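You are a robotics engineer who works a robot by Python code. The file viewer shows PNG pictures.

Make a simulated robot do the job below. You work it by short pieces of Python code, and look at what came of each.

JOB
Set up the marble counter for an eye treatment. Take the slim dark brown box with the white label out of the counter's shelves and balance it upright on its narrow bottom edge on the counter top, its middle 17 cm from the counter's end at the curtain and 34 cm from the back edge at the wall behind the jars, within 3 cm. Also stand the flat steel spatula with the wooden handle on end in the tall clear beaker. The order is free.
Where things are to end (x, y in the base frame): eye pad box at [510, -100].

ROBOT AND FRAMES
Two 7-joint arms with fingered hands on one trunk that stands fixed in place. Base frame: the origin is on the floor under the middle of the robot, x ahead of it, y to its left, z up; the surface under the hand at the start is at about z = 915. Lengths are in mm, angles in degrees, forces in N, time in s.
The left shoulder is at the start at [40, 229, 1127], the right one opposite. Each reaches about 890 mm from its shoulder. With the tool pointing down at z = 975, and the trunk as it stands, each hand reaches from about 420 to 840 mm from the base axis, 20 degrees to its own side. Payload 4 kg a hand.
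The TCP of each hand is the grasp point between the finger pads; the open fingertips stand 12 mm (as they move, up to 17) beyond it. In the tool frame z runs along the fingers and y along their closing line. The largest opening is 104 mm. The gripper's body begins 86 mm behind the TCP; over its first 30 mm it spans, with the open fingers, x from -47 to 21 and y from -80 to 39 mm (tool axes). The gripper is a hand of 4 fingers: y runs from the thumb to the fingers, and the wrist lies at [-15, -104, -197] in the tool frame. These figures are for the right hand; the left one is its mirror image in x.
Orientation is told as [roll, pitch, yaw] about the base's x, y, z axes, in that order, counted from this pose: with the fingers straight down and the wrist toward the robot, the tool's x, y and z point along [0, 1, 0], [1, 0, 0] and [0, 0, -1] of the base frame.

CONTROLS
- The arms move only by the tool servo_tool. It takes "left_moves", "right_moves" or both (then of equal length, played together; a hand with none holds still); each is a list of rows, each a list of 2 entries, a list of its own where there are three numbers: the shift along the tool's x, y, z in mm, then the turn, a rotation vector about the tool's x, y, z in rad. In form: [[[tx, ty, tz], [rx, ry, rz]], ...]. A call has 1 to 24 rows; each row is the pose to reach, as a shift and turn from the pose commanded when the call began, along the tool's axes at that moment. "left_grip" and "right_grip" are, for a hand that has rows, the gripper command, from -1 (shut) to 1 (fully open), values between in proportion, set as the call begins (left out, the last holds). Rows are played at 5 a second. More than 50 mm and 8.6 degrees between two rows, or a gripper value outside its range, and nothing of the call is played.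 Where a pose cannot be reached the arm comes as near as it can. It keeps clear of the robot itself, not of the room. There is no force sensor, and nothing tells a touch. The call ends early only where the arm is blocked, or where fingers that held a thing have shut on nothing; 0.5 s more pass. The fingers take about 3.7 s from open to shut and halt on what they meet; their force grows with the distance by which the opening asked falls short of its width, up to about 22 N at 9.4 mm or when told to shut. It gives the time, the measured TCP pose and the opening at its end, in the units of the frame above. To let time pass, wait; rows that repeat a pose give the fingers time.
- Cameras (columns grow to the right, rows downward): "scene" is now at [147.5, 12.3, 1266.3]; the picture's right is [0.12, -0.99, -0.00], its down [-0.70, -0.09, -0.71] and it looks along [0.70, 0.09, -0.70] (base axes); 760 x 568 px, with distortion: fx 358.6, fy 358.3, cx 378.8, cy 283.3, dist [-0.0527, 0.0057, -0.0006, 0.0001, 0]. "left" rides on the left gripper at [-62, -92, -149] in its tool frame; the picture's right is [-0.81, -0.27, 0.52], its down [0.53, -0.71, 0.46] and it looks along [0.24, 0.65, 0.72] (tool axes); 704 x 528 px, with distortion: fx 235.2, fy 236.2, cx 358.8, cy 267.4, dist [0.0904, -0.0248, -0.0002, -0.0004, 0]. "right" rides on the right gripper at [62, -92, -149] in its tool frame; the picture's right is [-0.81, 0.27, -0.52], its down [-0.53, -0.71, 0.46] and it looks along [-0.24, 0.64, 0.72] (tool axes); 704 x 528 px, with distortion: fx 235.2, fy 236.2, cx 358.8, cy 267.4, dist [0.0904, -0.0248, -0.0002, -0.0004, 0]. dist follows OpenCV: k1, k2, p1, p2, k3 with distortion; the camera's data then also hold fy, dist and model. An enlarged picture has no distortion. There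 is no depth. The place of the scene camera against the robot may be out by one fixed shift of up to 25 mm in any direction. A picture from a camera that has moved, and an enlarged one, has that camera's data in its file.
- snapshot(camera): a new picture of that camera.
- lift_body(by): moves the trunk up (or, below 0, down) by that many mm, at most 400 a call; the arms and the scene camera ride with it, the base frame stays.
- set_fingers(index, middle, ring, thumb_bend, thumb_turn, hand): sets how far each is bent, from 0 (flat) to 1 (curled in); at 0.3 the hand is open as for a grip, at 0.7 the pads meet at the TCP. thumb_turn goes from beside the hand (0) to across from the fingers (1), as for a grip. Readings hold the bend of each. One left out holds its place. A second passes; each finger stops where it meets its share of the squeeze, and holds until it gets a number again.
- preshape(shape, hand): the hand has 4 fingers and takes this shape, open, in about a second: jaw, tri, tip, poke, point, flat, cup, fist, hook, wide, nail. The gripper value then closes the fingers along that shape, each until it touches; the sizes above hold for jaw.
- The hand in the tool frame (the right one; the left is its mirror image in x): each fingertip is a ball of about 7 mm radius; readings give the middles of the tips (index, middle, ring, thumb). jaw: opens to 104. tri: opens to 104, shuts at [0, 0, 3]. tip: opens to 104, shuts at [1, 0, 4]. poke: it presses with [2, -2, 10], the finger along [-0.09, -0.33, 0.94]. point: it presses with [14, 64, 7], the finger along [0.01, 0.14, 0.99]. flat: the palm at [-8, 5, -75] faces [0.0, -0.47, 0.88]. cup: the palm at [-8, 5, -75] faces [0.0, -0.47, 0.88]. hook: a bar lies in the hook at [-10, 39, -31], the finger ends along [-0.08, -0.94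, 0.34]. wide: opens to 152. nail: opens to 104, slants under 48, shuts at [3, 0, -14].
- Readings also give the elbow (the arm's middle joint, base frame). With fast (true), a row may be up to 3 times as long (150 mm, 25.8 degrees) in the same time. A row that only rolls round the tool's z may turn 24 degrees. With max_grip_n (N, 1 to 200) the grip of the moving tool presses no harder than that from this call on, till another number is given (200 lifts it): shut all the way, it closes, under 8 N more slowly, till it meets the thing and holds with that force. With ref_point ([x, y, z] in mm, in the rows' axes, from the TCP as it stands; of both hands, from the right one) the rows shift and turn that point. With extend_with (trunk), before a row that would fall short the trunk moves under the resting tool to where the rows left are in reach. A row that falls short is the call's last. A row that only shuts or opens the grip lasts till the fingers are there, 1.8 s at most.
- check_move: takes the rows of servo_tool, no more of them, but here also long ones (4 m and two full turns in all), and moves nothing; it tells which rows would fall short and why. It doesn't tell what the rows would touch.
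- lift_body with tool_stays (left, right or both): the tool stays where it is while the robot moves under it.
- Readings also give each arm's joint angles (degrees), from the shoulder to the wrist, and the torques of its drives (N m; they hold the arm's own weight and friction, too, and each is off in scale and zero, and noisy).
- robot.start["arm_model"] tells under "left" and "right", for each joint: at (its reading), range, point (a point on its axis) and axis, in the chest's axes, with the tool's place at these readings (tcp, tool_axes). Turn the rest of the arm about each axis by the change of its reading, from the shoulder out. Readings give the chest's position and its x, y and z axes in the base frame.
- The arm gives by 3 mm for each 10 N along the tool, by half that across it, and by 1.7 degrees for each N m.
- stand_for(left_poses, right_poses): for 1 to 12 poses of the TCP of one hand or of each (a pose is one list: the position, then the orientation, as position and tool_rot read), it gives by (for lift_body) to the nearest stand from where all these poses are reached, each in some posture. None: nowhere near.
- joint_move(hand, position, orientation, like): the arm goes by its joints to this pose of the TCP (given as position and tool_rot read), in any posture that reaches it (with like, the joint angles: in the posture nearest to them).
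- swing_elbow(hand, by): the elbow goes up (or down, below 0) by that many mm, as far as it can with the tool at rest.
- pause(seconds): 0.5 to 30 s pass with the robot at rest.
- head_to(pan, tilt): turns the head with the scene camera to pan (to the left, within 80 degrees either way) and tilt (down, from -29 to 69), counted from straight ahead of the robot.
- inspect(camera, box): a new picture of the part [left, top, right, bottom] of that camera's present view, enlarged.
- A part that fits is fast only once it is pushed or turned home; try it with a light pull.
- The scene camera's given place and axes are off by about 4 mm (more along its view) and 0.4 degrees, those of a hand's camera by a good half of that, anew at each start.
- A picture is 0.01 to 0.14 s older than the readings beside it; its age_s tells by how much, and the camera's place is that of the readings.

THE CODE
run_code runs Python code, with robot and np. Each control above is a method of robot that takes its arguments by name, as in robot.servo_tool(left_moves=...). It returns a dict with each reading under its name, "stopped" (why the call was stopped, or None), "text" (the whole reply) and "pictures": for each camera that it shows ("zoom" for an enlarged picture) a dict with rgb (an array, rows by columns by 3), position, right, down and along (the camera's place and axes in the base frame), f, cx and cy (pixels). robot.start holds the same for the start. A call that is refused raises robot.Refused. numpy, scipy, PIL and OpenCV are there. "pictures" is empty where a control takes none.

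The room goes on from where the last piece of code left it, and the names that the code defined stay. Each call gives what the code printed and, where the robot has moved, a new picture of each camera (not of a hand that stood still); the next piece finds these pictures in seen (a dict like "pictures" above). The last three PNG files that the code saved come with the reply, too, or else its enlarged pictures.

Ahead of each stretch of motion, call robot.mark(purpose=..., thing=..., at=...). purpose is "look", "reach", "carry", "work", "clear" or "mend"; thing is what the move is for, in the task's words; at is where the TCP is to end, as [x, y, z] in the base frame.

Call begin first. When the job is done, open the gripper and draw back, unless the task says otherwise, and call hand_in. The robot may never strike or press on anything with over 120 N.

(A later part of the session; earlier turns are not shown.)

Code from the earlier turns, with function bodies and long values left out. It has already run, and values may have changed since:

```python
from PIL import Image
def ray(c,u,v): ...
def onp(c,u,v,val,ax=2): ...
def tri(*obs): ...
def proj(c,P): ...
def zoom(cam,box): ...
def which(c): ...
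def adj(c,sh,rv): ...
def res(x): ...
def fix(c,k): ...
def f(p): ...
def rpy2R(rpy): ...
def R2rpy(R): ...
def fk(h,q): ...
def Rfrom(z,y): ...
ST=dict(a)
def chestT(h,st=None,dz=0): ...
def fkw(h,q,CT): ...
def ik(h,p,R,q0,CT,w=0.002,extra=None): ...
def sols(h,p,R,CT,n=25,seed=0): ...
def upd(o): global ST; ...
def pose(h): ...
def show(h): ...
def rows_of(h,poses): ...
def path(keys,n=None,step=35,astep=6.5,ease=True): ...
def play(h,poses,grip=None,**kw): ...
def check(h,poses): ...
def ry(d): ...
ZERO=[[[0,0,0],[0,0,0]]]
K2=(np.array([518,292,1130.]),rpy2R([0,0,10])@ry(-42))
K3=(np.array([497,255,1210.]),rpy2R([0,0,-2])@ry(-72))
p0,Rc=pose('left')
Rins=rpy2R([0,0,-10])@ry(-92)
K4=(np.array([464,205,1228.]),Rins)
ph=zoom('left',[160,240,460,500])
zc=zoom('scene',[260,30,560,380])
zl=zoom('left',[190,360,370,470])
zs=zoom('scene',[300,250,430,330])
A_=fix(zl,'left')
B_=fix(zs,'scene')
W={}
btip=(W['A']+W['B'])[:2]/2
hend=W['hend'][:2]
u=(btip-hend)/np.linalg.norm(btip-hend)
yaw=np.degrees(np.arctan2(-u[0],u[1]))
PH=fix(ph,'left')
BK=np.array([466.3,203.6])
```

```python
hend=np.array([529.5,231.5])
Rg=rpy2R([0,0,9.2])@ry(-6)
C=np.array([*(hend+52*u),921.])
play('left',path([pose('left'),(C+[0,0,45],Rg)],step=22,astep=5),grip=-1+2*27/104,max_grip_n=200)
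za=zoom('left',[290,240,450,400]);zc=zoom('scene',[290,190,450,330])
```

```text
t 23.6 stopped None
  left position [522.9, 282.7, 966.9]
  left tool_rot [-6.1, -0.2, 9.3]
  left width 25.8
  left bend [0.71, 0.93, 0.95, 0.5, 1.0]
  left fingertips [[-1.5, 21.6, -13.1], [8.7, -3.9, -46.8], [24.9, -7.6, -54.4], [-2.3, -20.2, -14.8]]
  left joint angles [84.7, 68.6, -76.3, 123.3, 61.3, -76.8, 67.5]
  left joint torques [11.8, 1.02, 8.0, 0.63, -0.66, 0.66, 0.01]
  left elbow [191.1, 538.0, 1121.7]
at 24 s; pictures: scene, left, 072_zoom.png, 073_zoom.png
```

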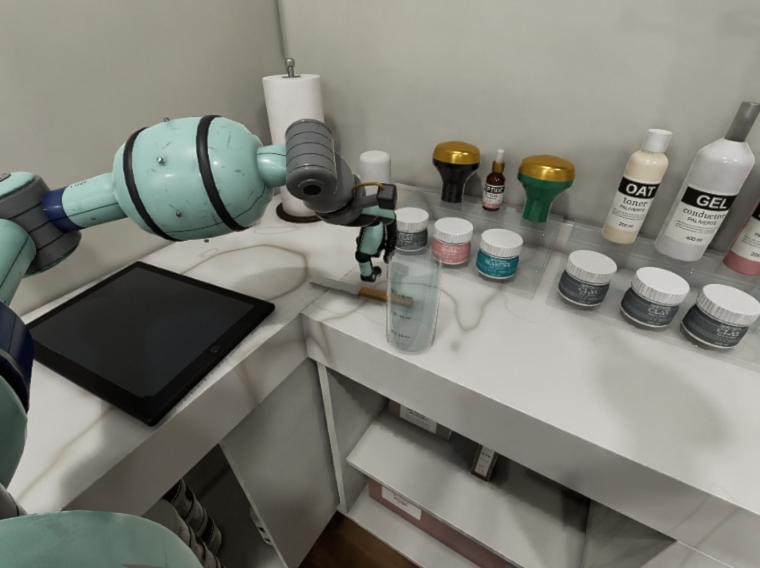

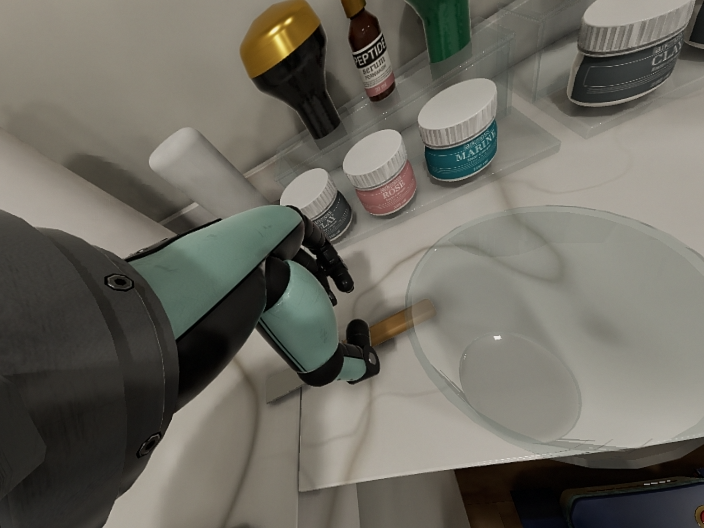

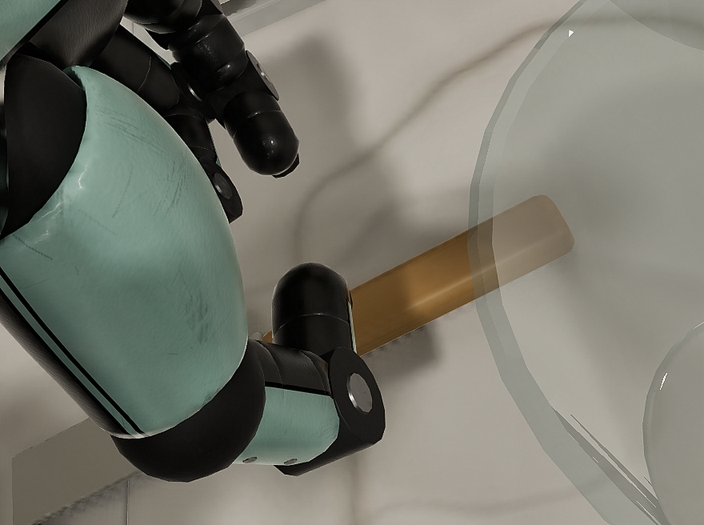

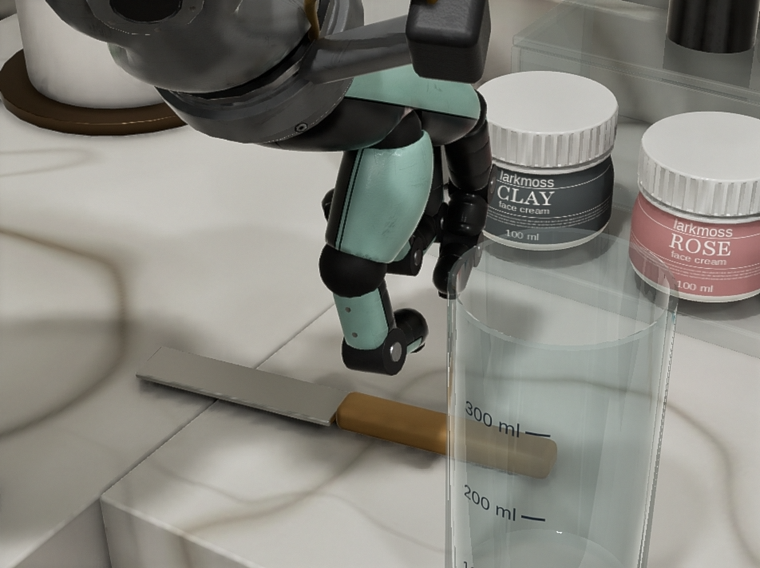

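```python
zd=zoom('scene',[335,160,425,230]);D_=fix(zd,'scene');p0,Rc=pose('left')
print(proj(D_,p0+Rc@[-62,-92,-149]), 'px/mm',D_['f']/((p0+Rc@[-62,-92,-149]-D_['position'])@D_['along']))
C_=fix(zc,'scene')
print(proj(C_,[p0+Rc@np.array(t) for t in ST['left_fingertips']]))
A_=fix(za,'left')
print(proj(A_,[p0+Rc@np.array(t) for t in ST['left_fingertips']]),proj(za,[p0+Rc@np.array(t) for t in ST['left_fingertips']]))
print('handle',onp(A_,537,195,924.5),onp(A_,352,290,924.5),onp(A_,570,252,917.5),onp(A_,362,356,917.5))
```

```text
[[475.6 374.2]] px/mm 7.673888346959265
[[457.7 277.5]
 [397.8 228.9]
 [350.5 210.9]
 [417.7 330.6]]
[[270.6 145. ]
 [159.  203.7]
 [ 66.8 249.8]
 [319.1 298. ]] [[269.  143.4]
 [158.  201.4]
 [ 66.2 247.2]
 [317.2 295.4]]
handle [538.2 235.9 924.5] [528.7 292.  924.5] [523.3 233.3 917.5] [512.7 294.9 917.5]
at 24 s; pictures: 075_zoom.png
```

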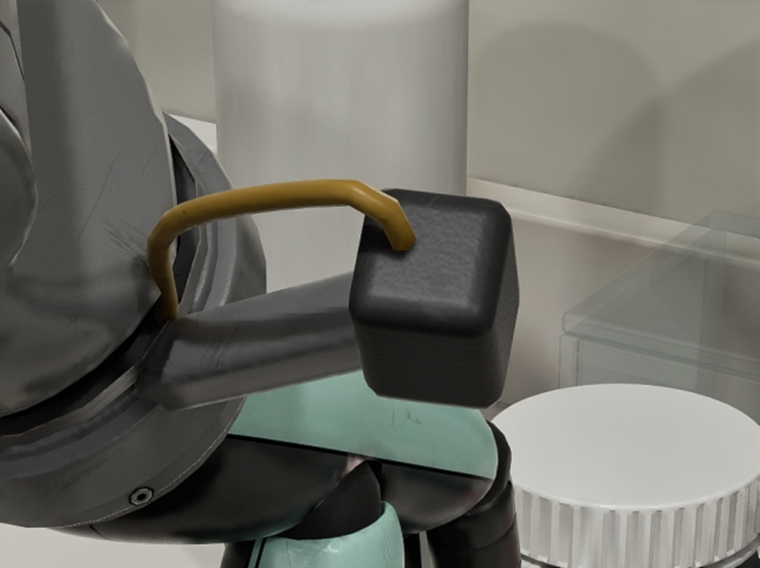

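```python
def toolplane(c,u_,v_,xv,h='left'):
    p0,Rc=pose(h);o,d=ray(c,u_,v_);o=Rc.T@(o-p0);d=Rc.T@d;return o+d*(xv-o[0])/d[0]
print('thumb IP',toolplane(A_,360,392,-11),Rc.T@(tri((A_,360,392),(C_,396,352))[0]-p0),'index DIP',toolplane(A_,262,72,-11),'index nail',toolplane(A_,283,177,0),toolplane(A_,298,160,-6))
ze=zoom('left',[325,265,375,305]);zf=zoom('scene',[355,245,400,290]);
for z_,n in((ze,'e'),(zf,'f')):
    Image.fromarray((255*(z_['rgb']/255.)**0.5).astype(np.uint8)).save(n+'.png')
```

```text
thumb IP [-11.  -46.6 -29.9] [ -5.5 -43.1 -20.3] index DIP [-11.   29.8 -26.5] index nail [ 0.  15.2 -8.5] [ -6.   15.1 -11. ]
at 24 s; pictures: e.png, f.png
```

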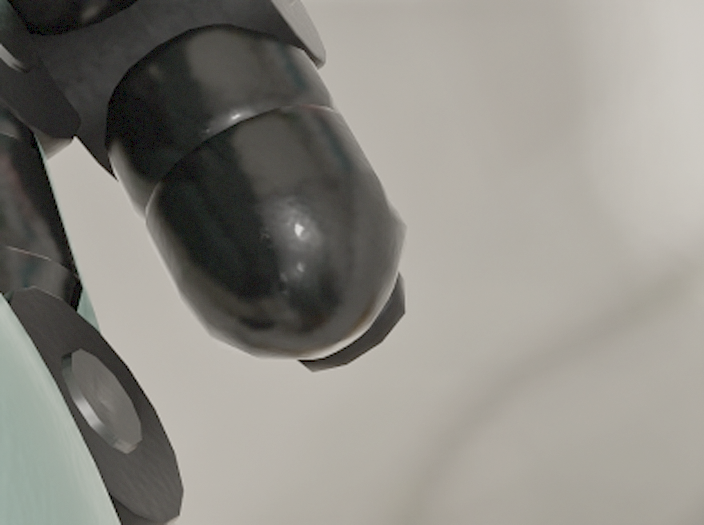

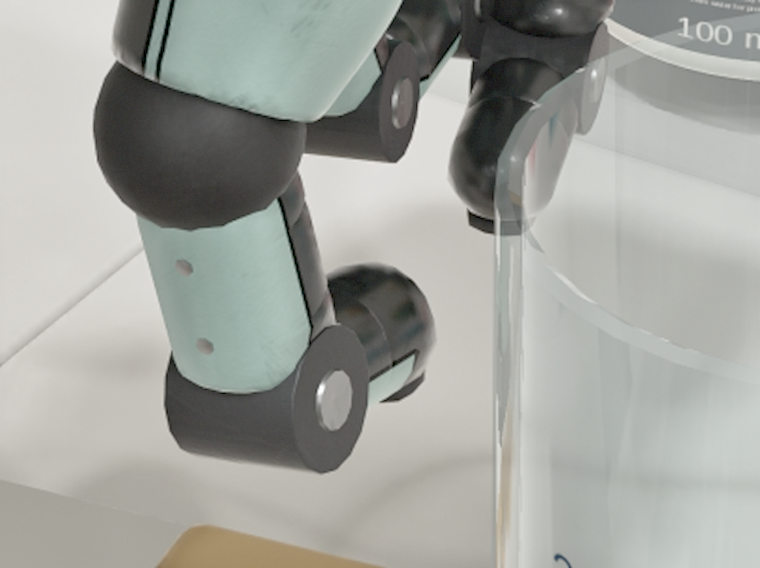

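```python
Rg=rpy2R([0,0,9.5])@ry(-7)
G=np.array([522.0,281.0,923.0])-Rg@[-1.9,0.7,-14];print(G)
play('left',path([pose('left'),(G,Rg)],n=6))
za=zoom('left',[290,240,420,370]);zc=zoom('scene',[310,200,450,330])
```

```text
[521.3 281.1 908.9]
t 25.3 stopped None
  left position [520.2, 280.0, 907.7]
  left tool_rot [-7.2, 0.1, 9.8]
  left width 26.1
  left bend [0.71, 0.93, 0.95, 0.5, 1.0]
  left fingertips [[-2.2, 20.5, -13.5], [8.7, -3.9, -46.8], [24.9, -7.6, -54.4], [-2.3, -20.2, -14.8]]
  left joint angles [77.3, 69.2, -78.8, 124.0, 53.5, -70.6, 71.6]
  left joint torques [10.42, 1.53, 7.17, 2.14, -0.32, 0.45, 0.02]
  left elbow [186.5, 541.7, 1097.4]
at 25 s; pictures: scene, left, 079_zoom.png, 080_zoom.png
```

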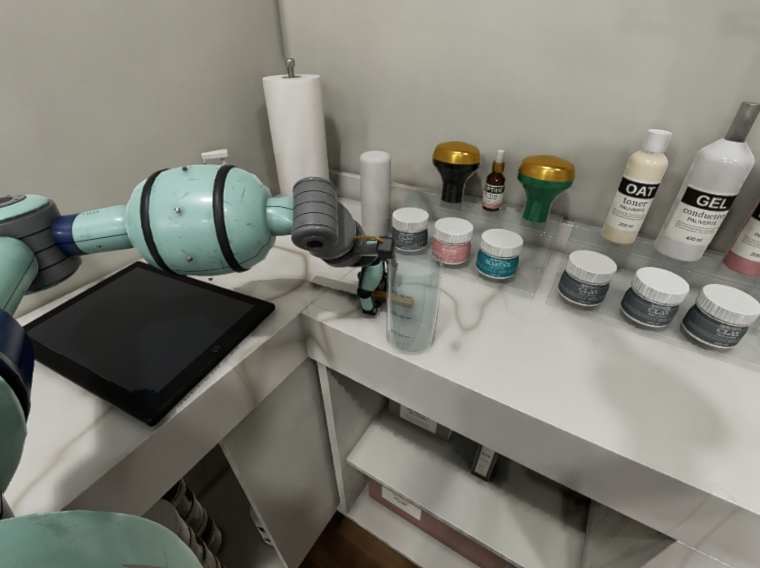

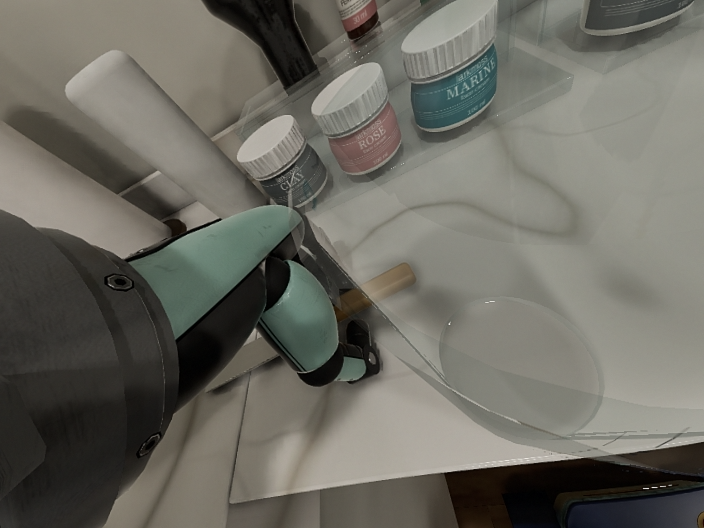

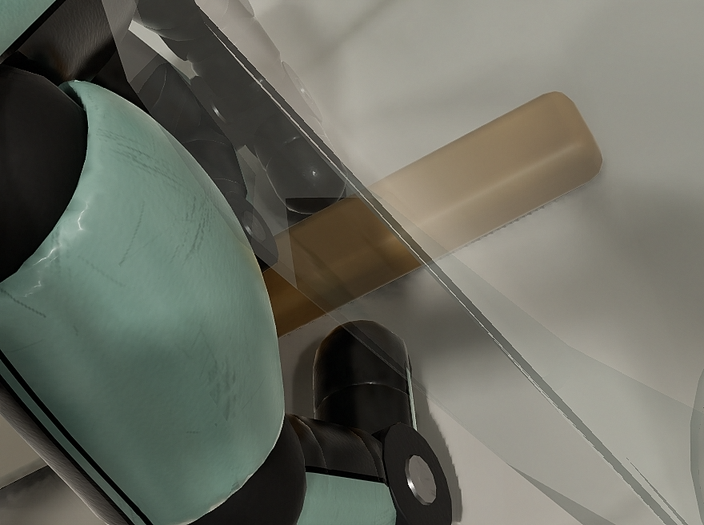

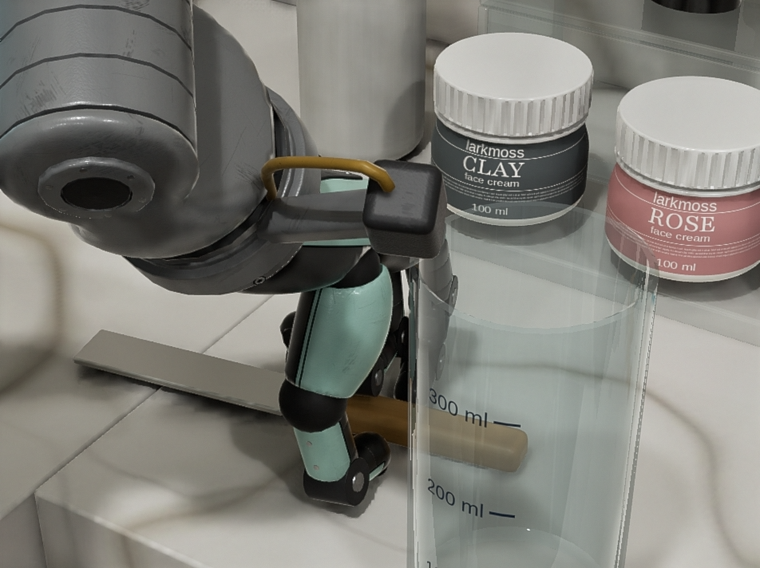

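```python
upd(robot.servo_tool(left_moves=ZERO,left_grip=-1,max_grip_n=5));show('left')
za=zoom('left',[290,240,420,370]);zc=zoom('scene',[310,200,450,330])
```

```text
t 26.8 stopped None
  left position [520.1, 280.1, 907.6]
  left tool_rot [-7.2, 0.1, 9.8]
  left width 11.6
  left bend [0.74, 0.97, 0.98, 0.5, 1.0]
  left fingertips [[-3.1, 11.9, -14.1], [8.9, -3.9, -52.7], [25.1, -7.9, -60.1], [-3.5, -14.9, -14.6]]
  left joint angles [77.3, 69.2, -78.8, 124.0, 53.6, -70.6, 71.5]
  left joint torques [11.05, 2.89, 7.39, 0.94, -0.43, 0.33, -0.06]
  left elbow [186.5, 541.7, 1097.4]
at 27 s; pictures: scene, left, 083_zoom.png, 084_zoom.png
```

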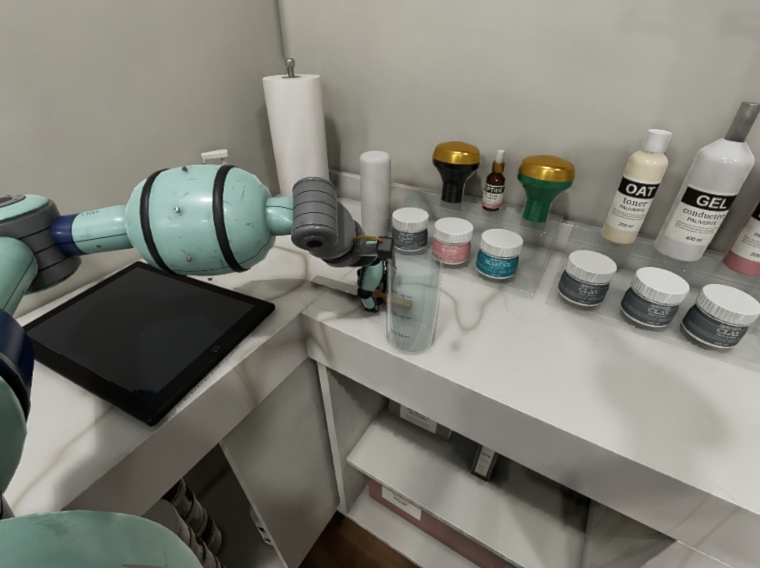

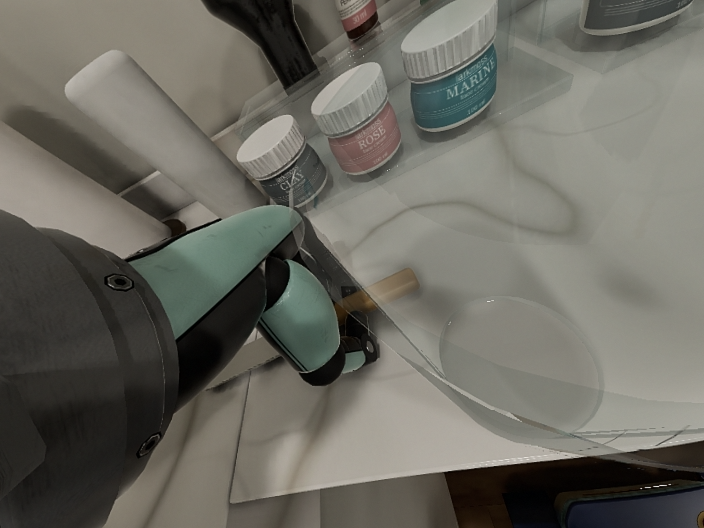

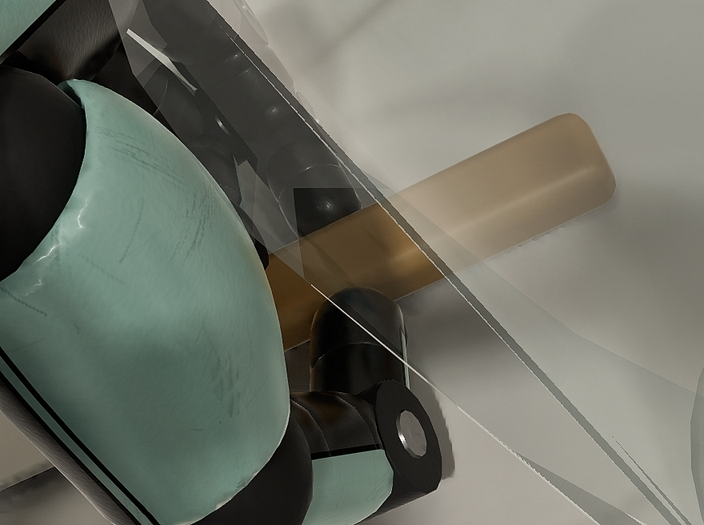

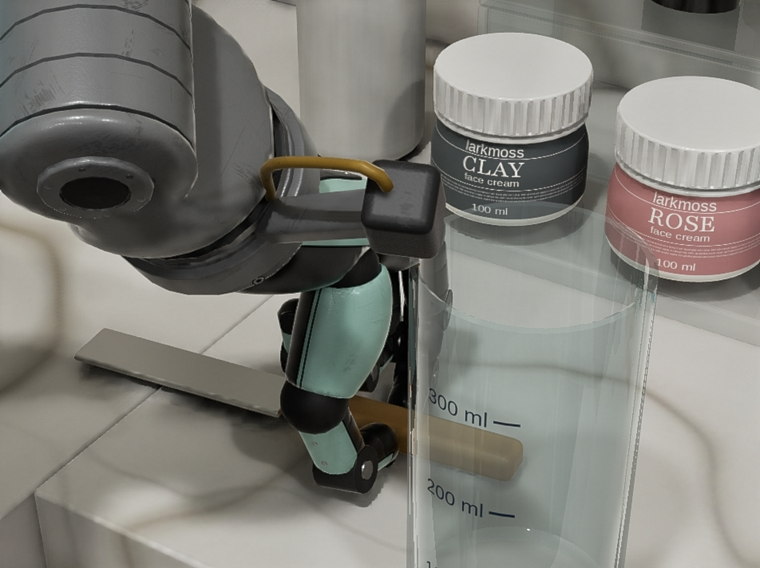

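```python
robot.mark(purpose='carry',thing='flat steel spatula with the wooden handle',at=[467,200,1075])
p0,Rc=pose('left')
play('left',[(p0+[0,0,d],Rc) for d in(6,14,22,30,38,46)])
ph=zoom('left',[180,230,440,430]);zc=zoom('scene',[290,180,450,330])
```

```text
t 28.3 stopped None
  left position [521.4, 281.0, 954.3]
  left tool_rot [-7.2, 0.2, 9.8]
  left width 11.2
  left bend [0.74, 0.99, 1.0, 0.5, 1.0]
  left fingertips [[-2.9, 12.5, -12.3], [9.4, -2.7, -57.0], [25.3, -4.7, -64.4], [-3.5, -14.9, -14.6]]
  left joint angles [81.6, 69.0, -75.1, 123.9, 59.9, -75.5, 68.8]
  left joint torques [12.07, 1.34, 8.42, 0.6, -0.63, 0.49, -0.01]
  left elbow [193.1, 542.4, 1110.3]
at 28 s; pictures: scene, left, 087_zoom.png, 088_zoom.png
```

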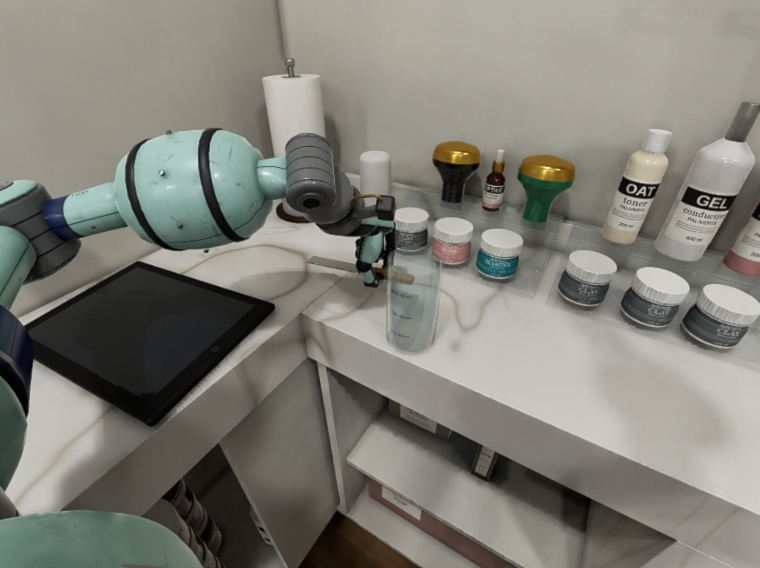

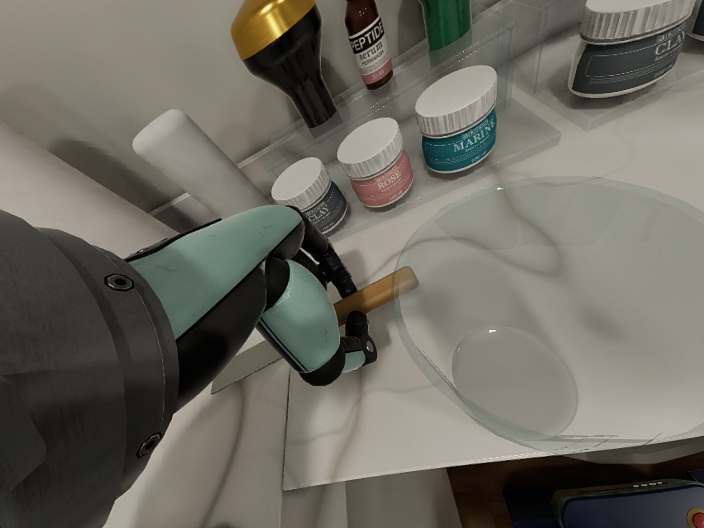

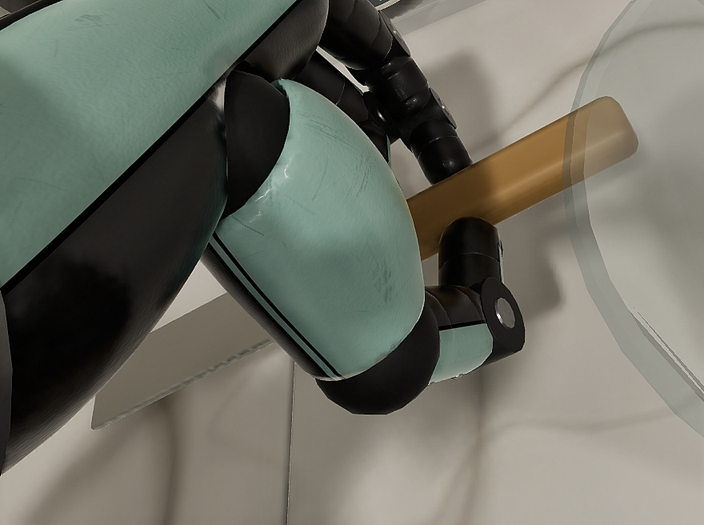

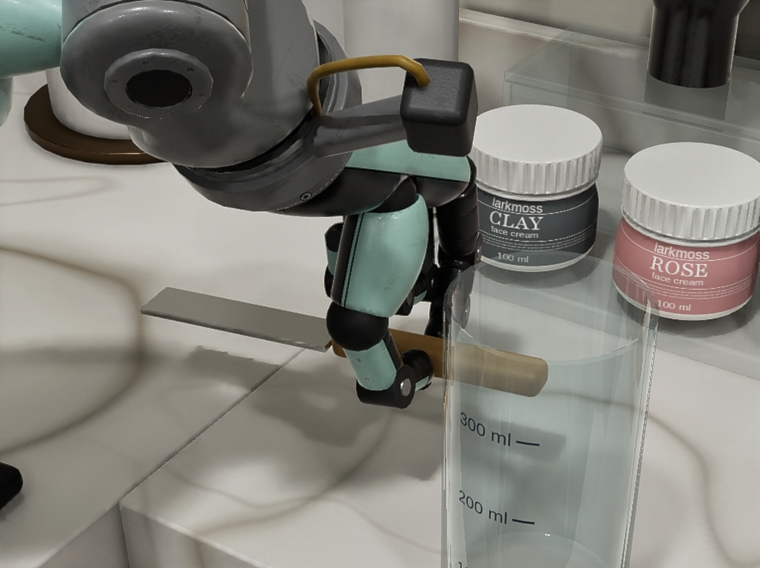

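```python
A_=fix(ph,'left');B_=fix(zc,'scene');p0,Rc=pose('left')
for n,l,s_ in(('A',(92,428),(141,309)),('C',(270,341),(325,346)),('H',(626,122),(543,378))):
    w,e=tri((A_,*l),(B_,*s_));print(n,Rc.T@(w-p0),e)
K1=(np.array([528,290,1030.]),rpy2R([0,0,8])@ry(-22))
K2=(np.array([533,290,1115.]),rpy2R([0,0,3])@ry(-56))
K3=(np.array([515,250,1190.]),rpy2R([0,0,-3])@ry(-80))
play('left',path([pose('left'),K1,K2,K3],step=22,astep=5.5))
ph=zoom('left',[180,230,440,430]);zc=zoom('scene',[290,70,500,360])
```

```text
A [132.3  -7.6 -24.7] [0.7, 0.7]
C [ 40.2 -23.6 -33. ] [8.7, 8.7]
H [-48.1  -2.2  -8.1] [0.1, 0.1]
t 32.9 stopped None
  left position [513.4, 248.9, 1190.0]
  left tool_rot [-79.7, 0.0, -3.4]
  left width 11.2
  left bend [0.74, 0.99, 1.0, 0.5, 1.0]
  left fingertips [[-2.9, 12.5, -12.3], [9.4, -2.7, -57.0], [25.3, -4.7, -64.4], [-3.5, -14.9, -14.6]]
  left joint angles [72.3, 80.2, -54.8, 108.4, 142.6, -37.7, 35.9]
  left joint torques [9.75, 5.06, 8.42, 0.48, 0.37, 1.01, -0.05]
  left elbow [124.7, 563.7, 1116.6]
at 33 s; pictures: scene, left, 091_zoom.png, 092_zoom.png
```

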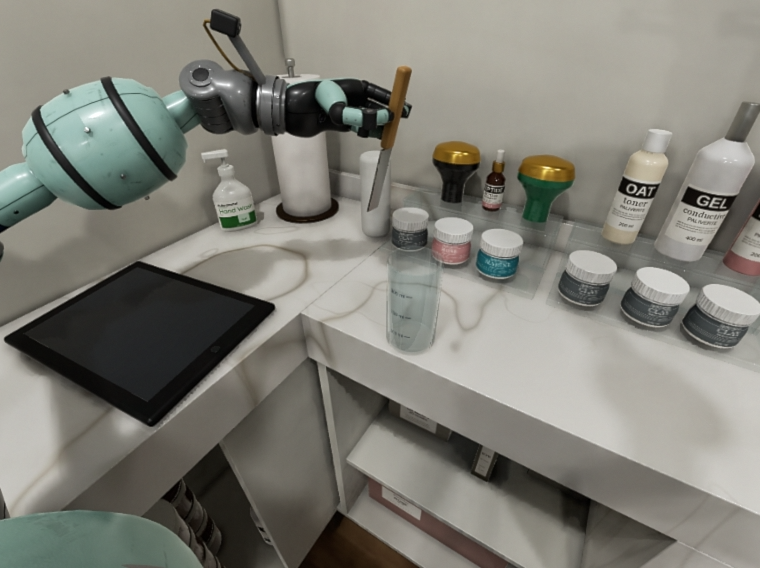

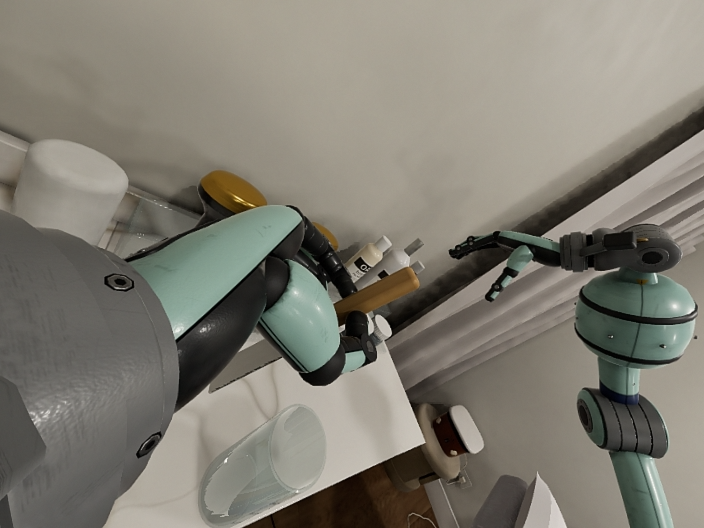

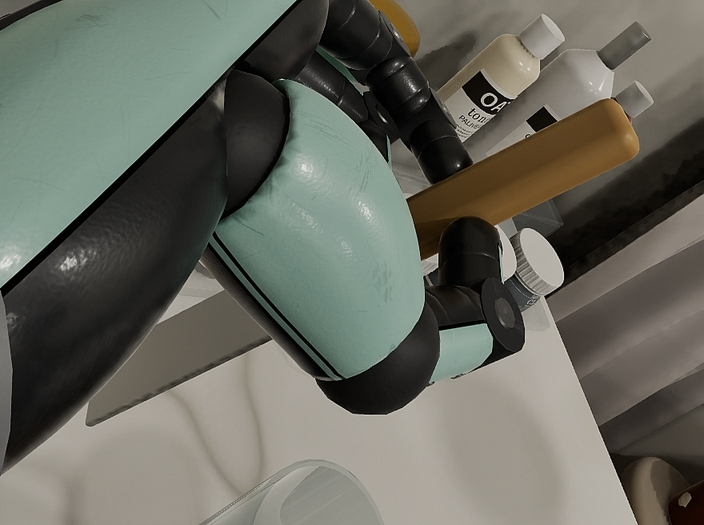

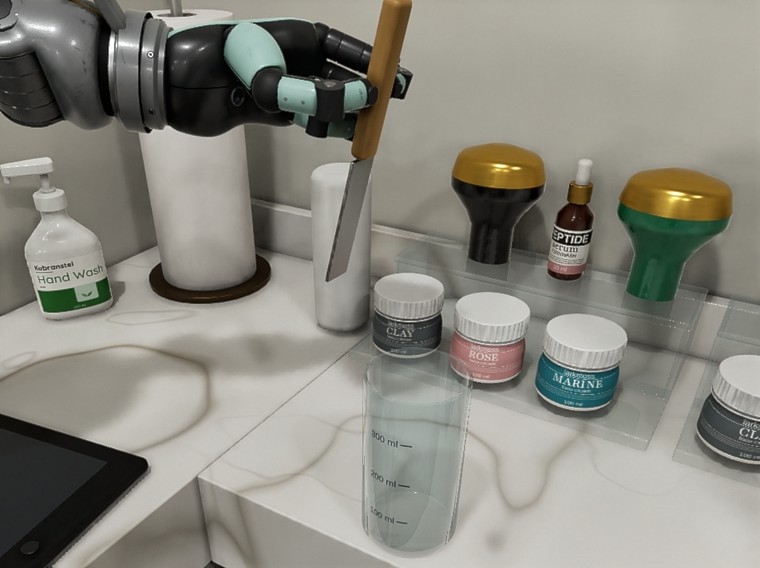

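```python
A_=fix(ph,'left');B_=fix(zc,'scene');p0,Rc=pose('left');Lbed=fix(seen['left'],'left')
for n,l,s_ in(('A',(85,425),(327,282)),):
    w,e=tri((A_,*l),(B_,*s_));print(n,w,Rc.T@(w-p0),e)
def toolp(c,u_,v_,val,ax,h='left'):
    p0,Rc=pose(h);o,d=ray(c,u_,v_);o=Rc.T@(o-p0);d=Rc.T@d;return o+d*(val-o[ax])/d[ax]
print('B',toolp(B_,346,271,12,1),'ring knuckle',toolp(B_,318,138,-12,1),toolp(B_,345,140,12,1),'palm',toolp(B_,200,136,-35,1),'collar',toolp(B_,140,132,-50,1))
print('beaker',[np.hypot(*(onp(Lbed,*q,1046.2)[:2]-BK)).round(1) for q in [(299,404),(326,445),(298,491),(269,450)]])
print([np.hypot(*(onp(B_,*q,1046.2)[:2]-BK)).round(1) for q in [(362,378),(473,380),(418,407)]])
o,d=ray(Lbed,500,480);print('bed',[o+d*(z-o[2])/d[2] for z in(800,700,600)]);o,d=ray(Lbed,486,500);print([o+d*(z-o[2])/d[2] for z in(800,700,600)])
o,d=ray(Lbed,537,472);print([o+d*(z-o[2])/d[2] for z in(1000,900,800)])
zb_=zoom('left',[380,380,620,528])
```

```text
A [ 509.1  300.4 1068.6] [128.6  -7.4 -28.6] [0.3, 0.3]
B [125.9  12.  -26. ] ring knuckle [ 32.  -12.  -46.5] [ 36.9  12.  -42.1] palm [  51.2  -35.  -124.4] collar [  58.5  -50.  -165. ]
beaker [np.float64(33.6), np.float64(30.3), np.float64(33.0), np.float64(35.1)]
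[np.float64(36.2), np.float64(33.0), np.float64(35.8)]
bed [array([ 243.3, -910.2,  800. ]), array([  204.3, -1183. ,   700. ]), array([  165.3, -1455.9,   600. ])]
[array([ 239.5, -702.7,  800. ]), array([ 199.7, -931.9,  700. ]), array([  159.9, -1161.1,   600. ])]
[array([ 270. , -682.1, 1000. ]), array([  212.3, -1069.9,   900. ]), array([  154.7, -1457.6,   800. ])]
at 33 s; pictures: 094_zoom.png
```

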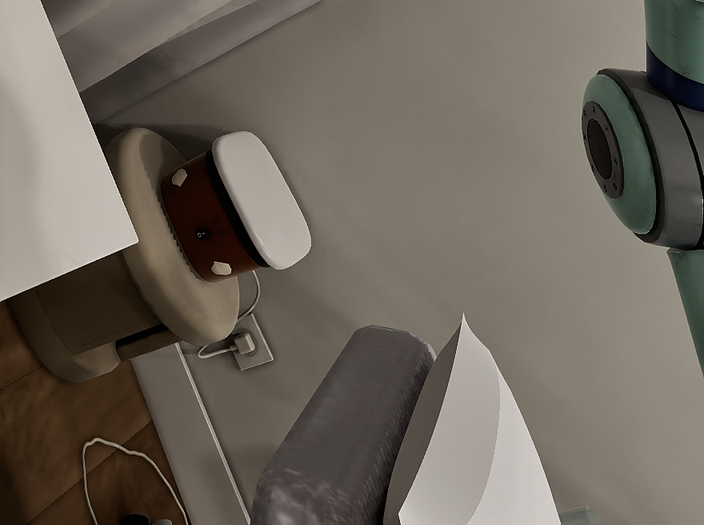

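```python
TIP=np.array([127.5,2.3,-27.5])
Ri=rpy2R([0,0,-3])@ry(-82)
def at_tip(t): return (np.array(t,float)-Ri@TIP,Ri)
play('left',path([pose('left'),at_tip([480,232,1074]),at_tip([468,205,1064]),at_tip([468,205,1045])],step=14))
ph=zoom('left',[170,300,400,500]);zc=zoom('scene',[340,170,500,360])
p0,Rc=pose('left');print(p0+Rc@TIP, proj(fix(zc,'scene'),[p0+Rc@TIP,[*BK,1046]]), proj(fix(ph,'left'),[p0+Rc@TIP,[*BK,1046]]))
```

```text
t 35.6 stopped None
  left position [461.3, 162.2, 1167.8]
  left tool_rot [-82.2, -0.1, -2.9]
  left width 11.1
  left bend [0.74, 0.99, 1.0, 0.5, 1.0]
  left fingertips [[-2.9, 12.5, -12.3], [9.4, -2.7, -57.0], [25.3, -4.7, -64.4], [-2.4, -15.5, -15.8]]
  left joint angles [76.1, 81.9, -63.9, 128.2, 125.7, -19.0, 55.4]
  left joint torques [8.24, 3.51, 7.73, 0.14, -0.1, 1.25, 0.01]
  left elbow [117.1, 564.8, 1122.5]
[ 466.1  206.6 1045.2] [[360.3 269.7]
 [367.2 269.8]] [[147.6 209. ]
 [159.5 207.2]]
at 36 s; pictures: scene, left, 096_zoom.png, 097_zoom.png
```

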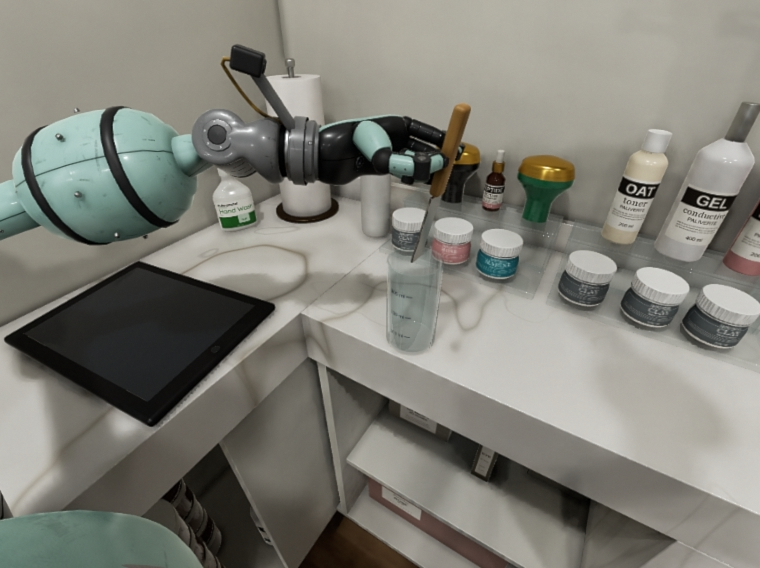

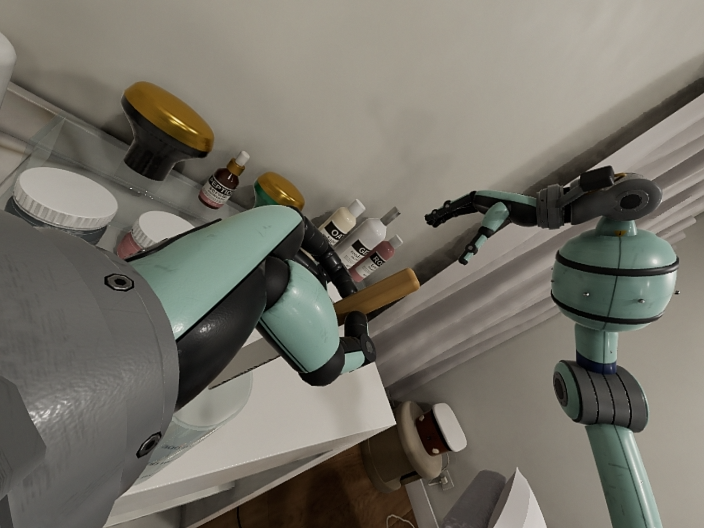

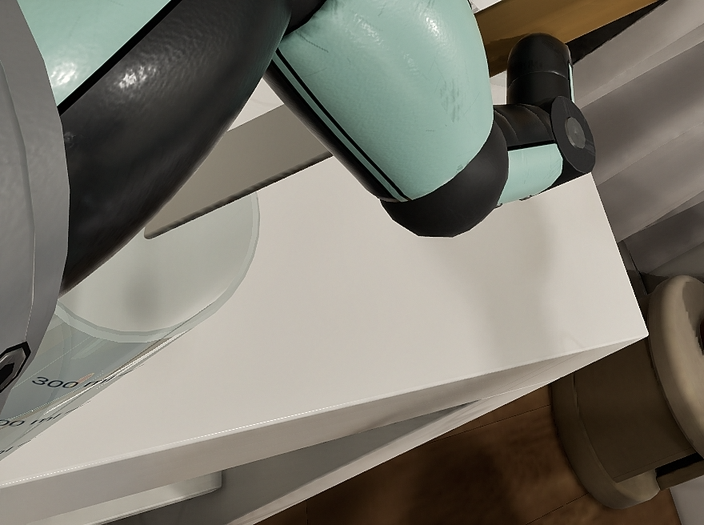

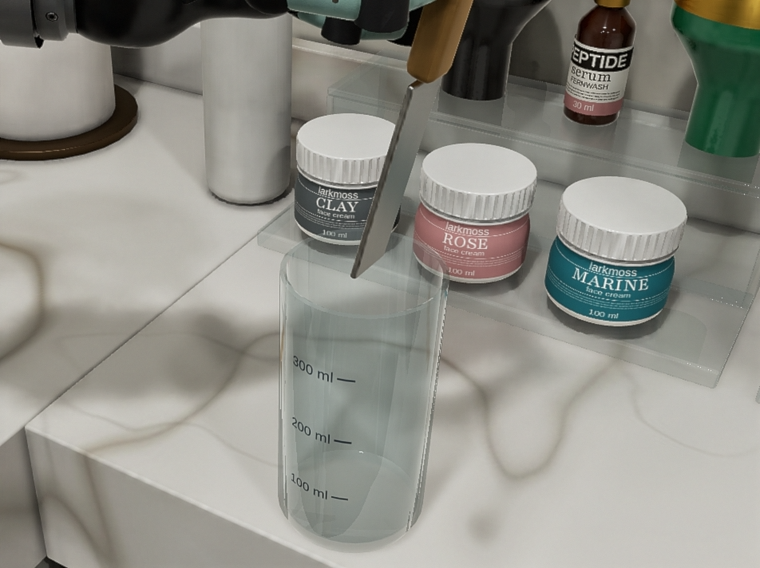

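```python
play('left',path([pose('left'),at_tip([467,219,963])],n=8))
ph=zoom('left',[170,260,420,480]);zc=zoom('scene',[340,170,500,360])
p0,Rc=pose('left');print(p0+Rc@TIP,p0+Rc@[37,12,-42],p0+Rc@[33,-12,-47],p0+Rc@[33,-5,-64])
```

```text
t 38.2 stopped None
  left position [462.5, 170.8, 1084.1]
  left tool_rot [-82.1, 0.0, -3.1]
  left width 11.1
  left bend [0.74, 0.99, 1.0, 0.5, 1.0]
  left fingertips [[-2.9, 12.5, -12.3], [9.4, -2.7, -57.0], [25.3, -4.7, -64.4], [-2.4, -15.5, -15.8]]
  left joint angles [52.9, 83.1, -55.3, 127.5, 147.4, -14.2, 22.0]
  left joint torques [8.79, 7.15, 7.89, 1.37, -0.02, 0.77, 0.03]
  left elbow [103.3, 568.4, 1098.7]
[467.2 215.4 961.6] [ 477.   216.8 1053.2] [ 453.3  222.5 1057.9] [ 461.2  238.9 1060.2]
at 38 s; pictures: scene, left, 100_zoom.png, 101_zoom.png
```

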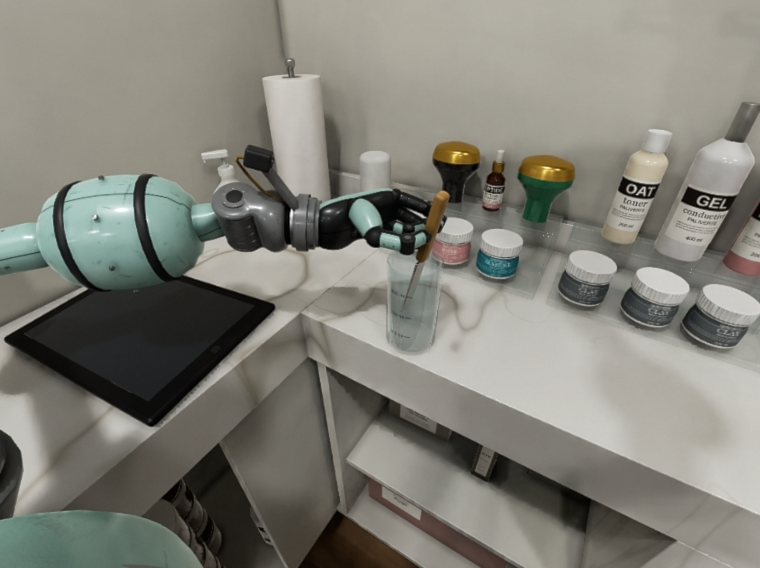

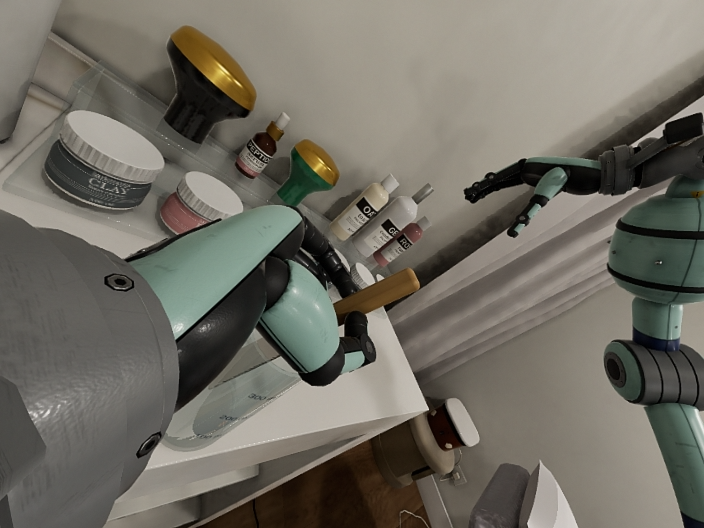

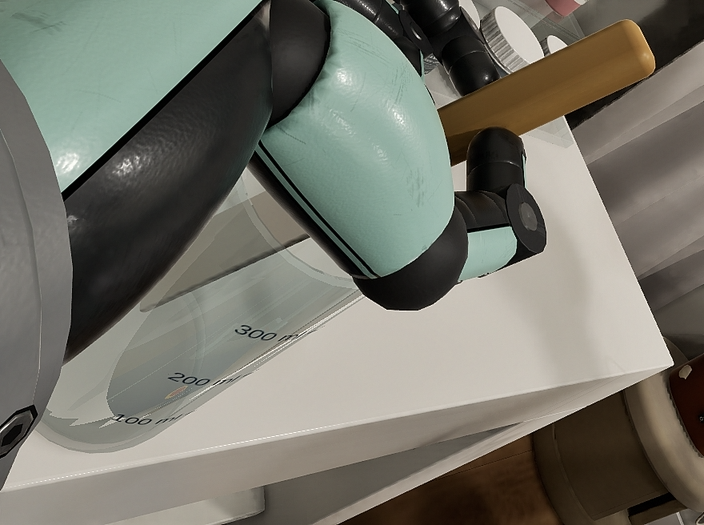

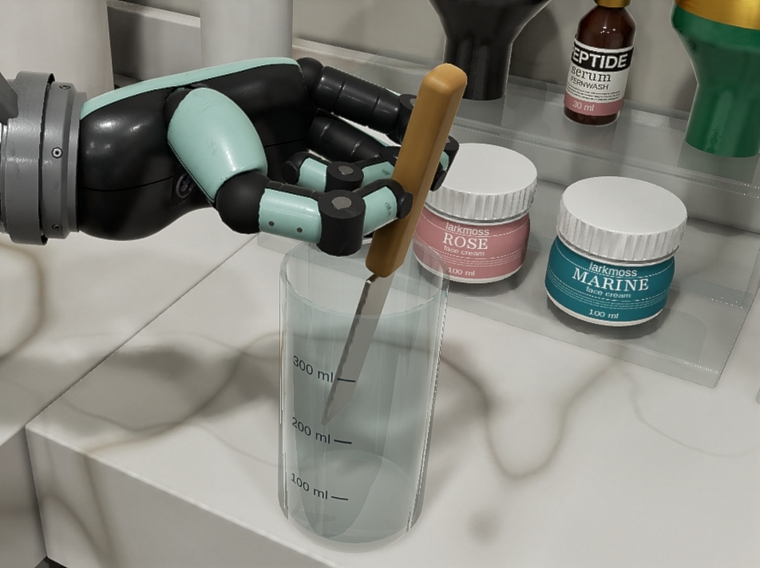

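```python
robot.mark(purpose='clear',thing='flat steel spatula with the wooden handle',at=[490,290,1250])
upd(robot.servo_tool(left_moves=ZERO,left_grip=-0.3));show('left')
zc=zoom('scene',[340,170,500,360])
```

```text
t 39.7 stopped None
  left position [462.9, 170.3, 1084.1]
  left tool_rot [-82.1, 0.0, -3.1]
  left width 36.0
  left bend [0.67, 0.93, 0.95, 0.46, 1.0]
  left fingertips [[-2.2, 23.9, -12.2], [9.3, -4.0, -48.5], [25.3, -7.0, -56.4], [-0.9, -26.8, -14.9]]
  left joint angles [53.0, 82.9, -55.4, 127.5, 147.1, -14.2, 22.2]
  left joint torques [8.42, 7.96, 8.25, 1.43, 0.03, 0.64, -0.03]
  left elbow [103.8, 568.0, 1099.5]
at 40 s; pictures: scene, left, 104_zoom.png
```

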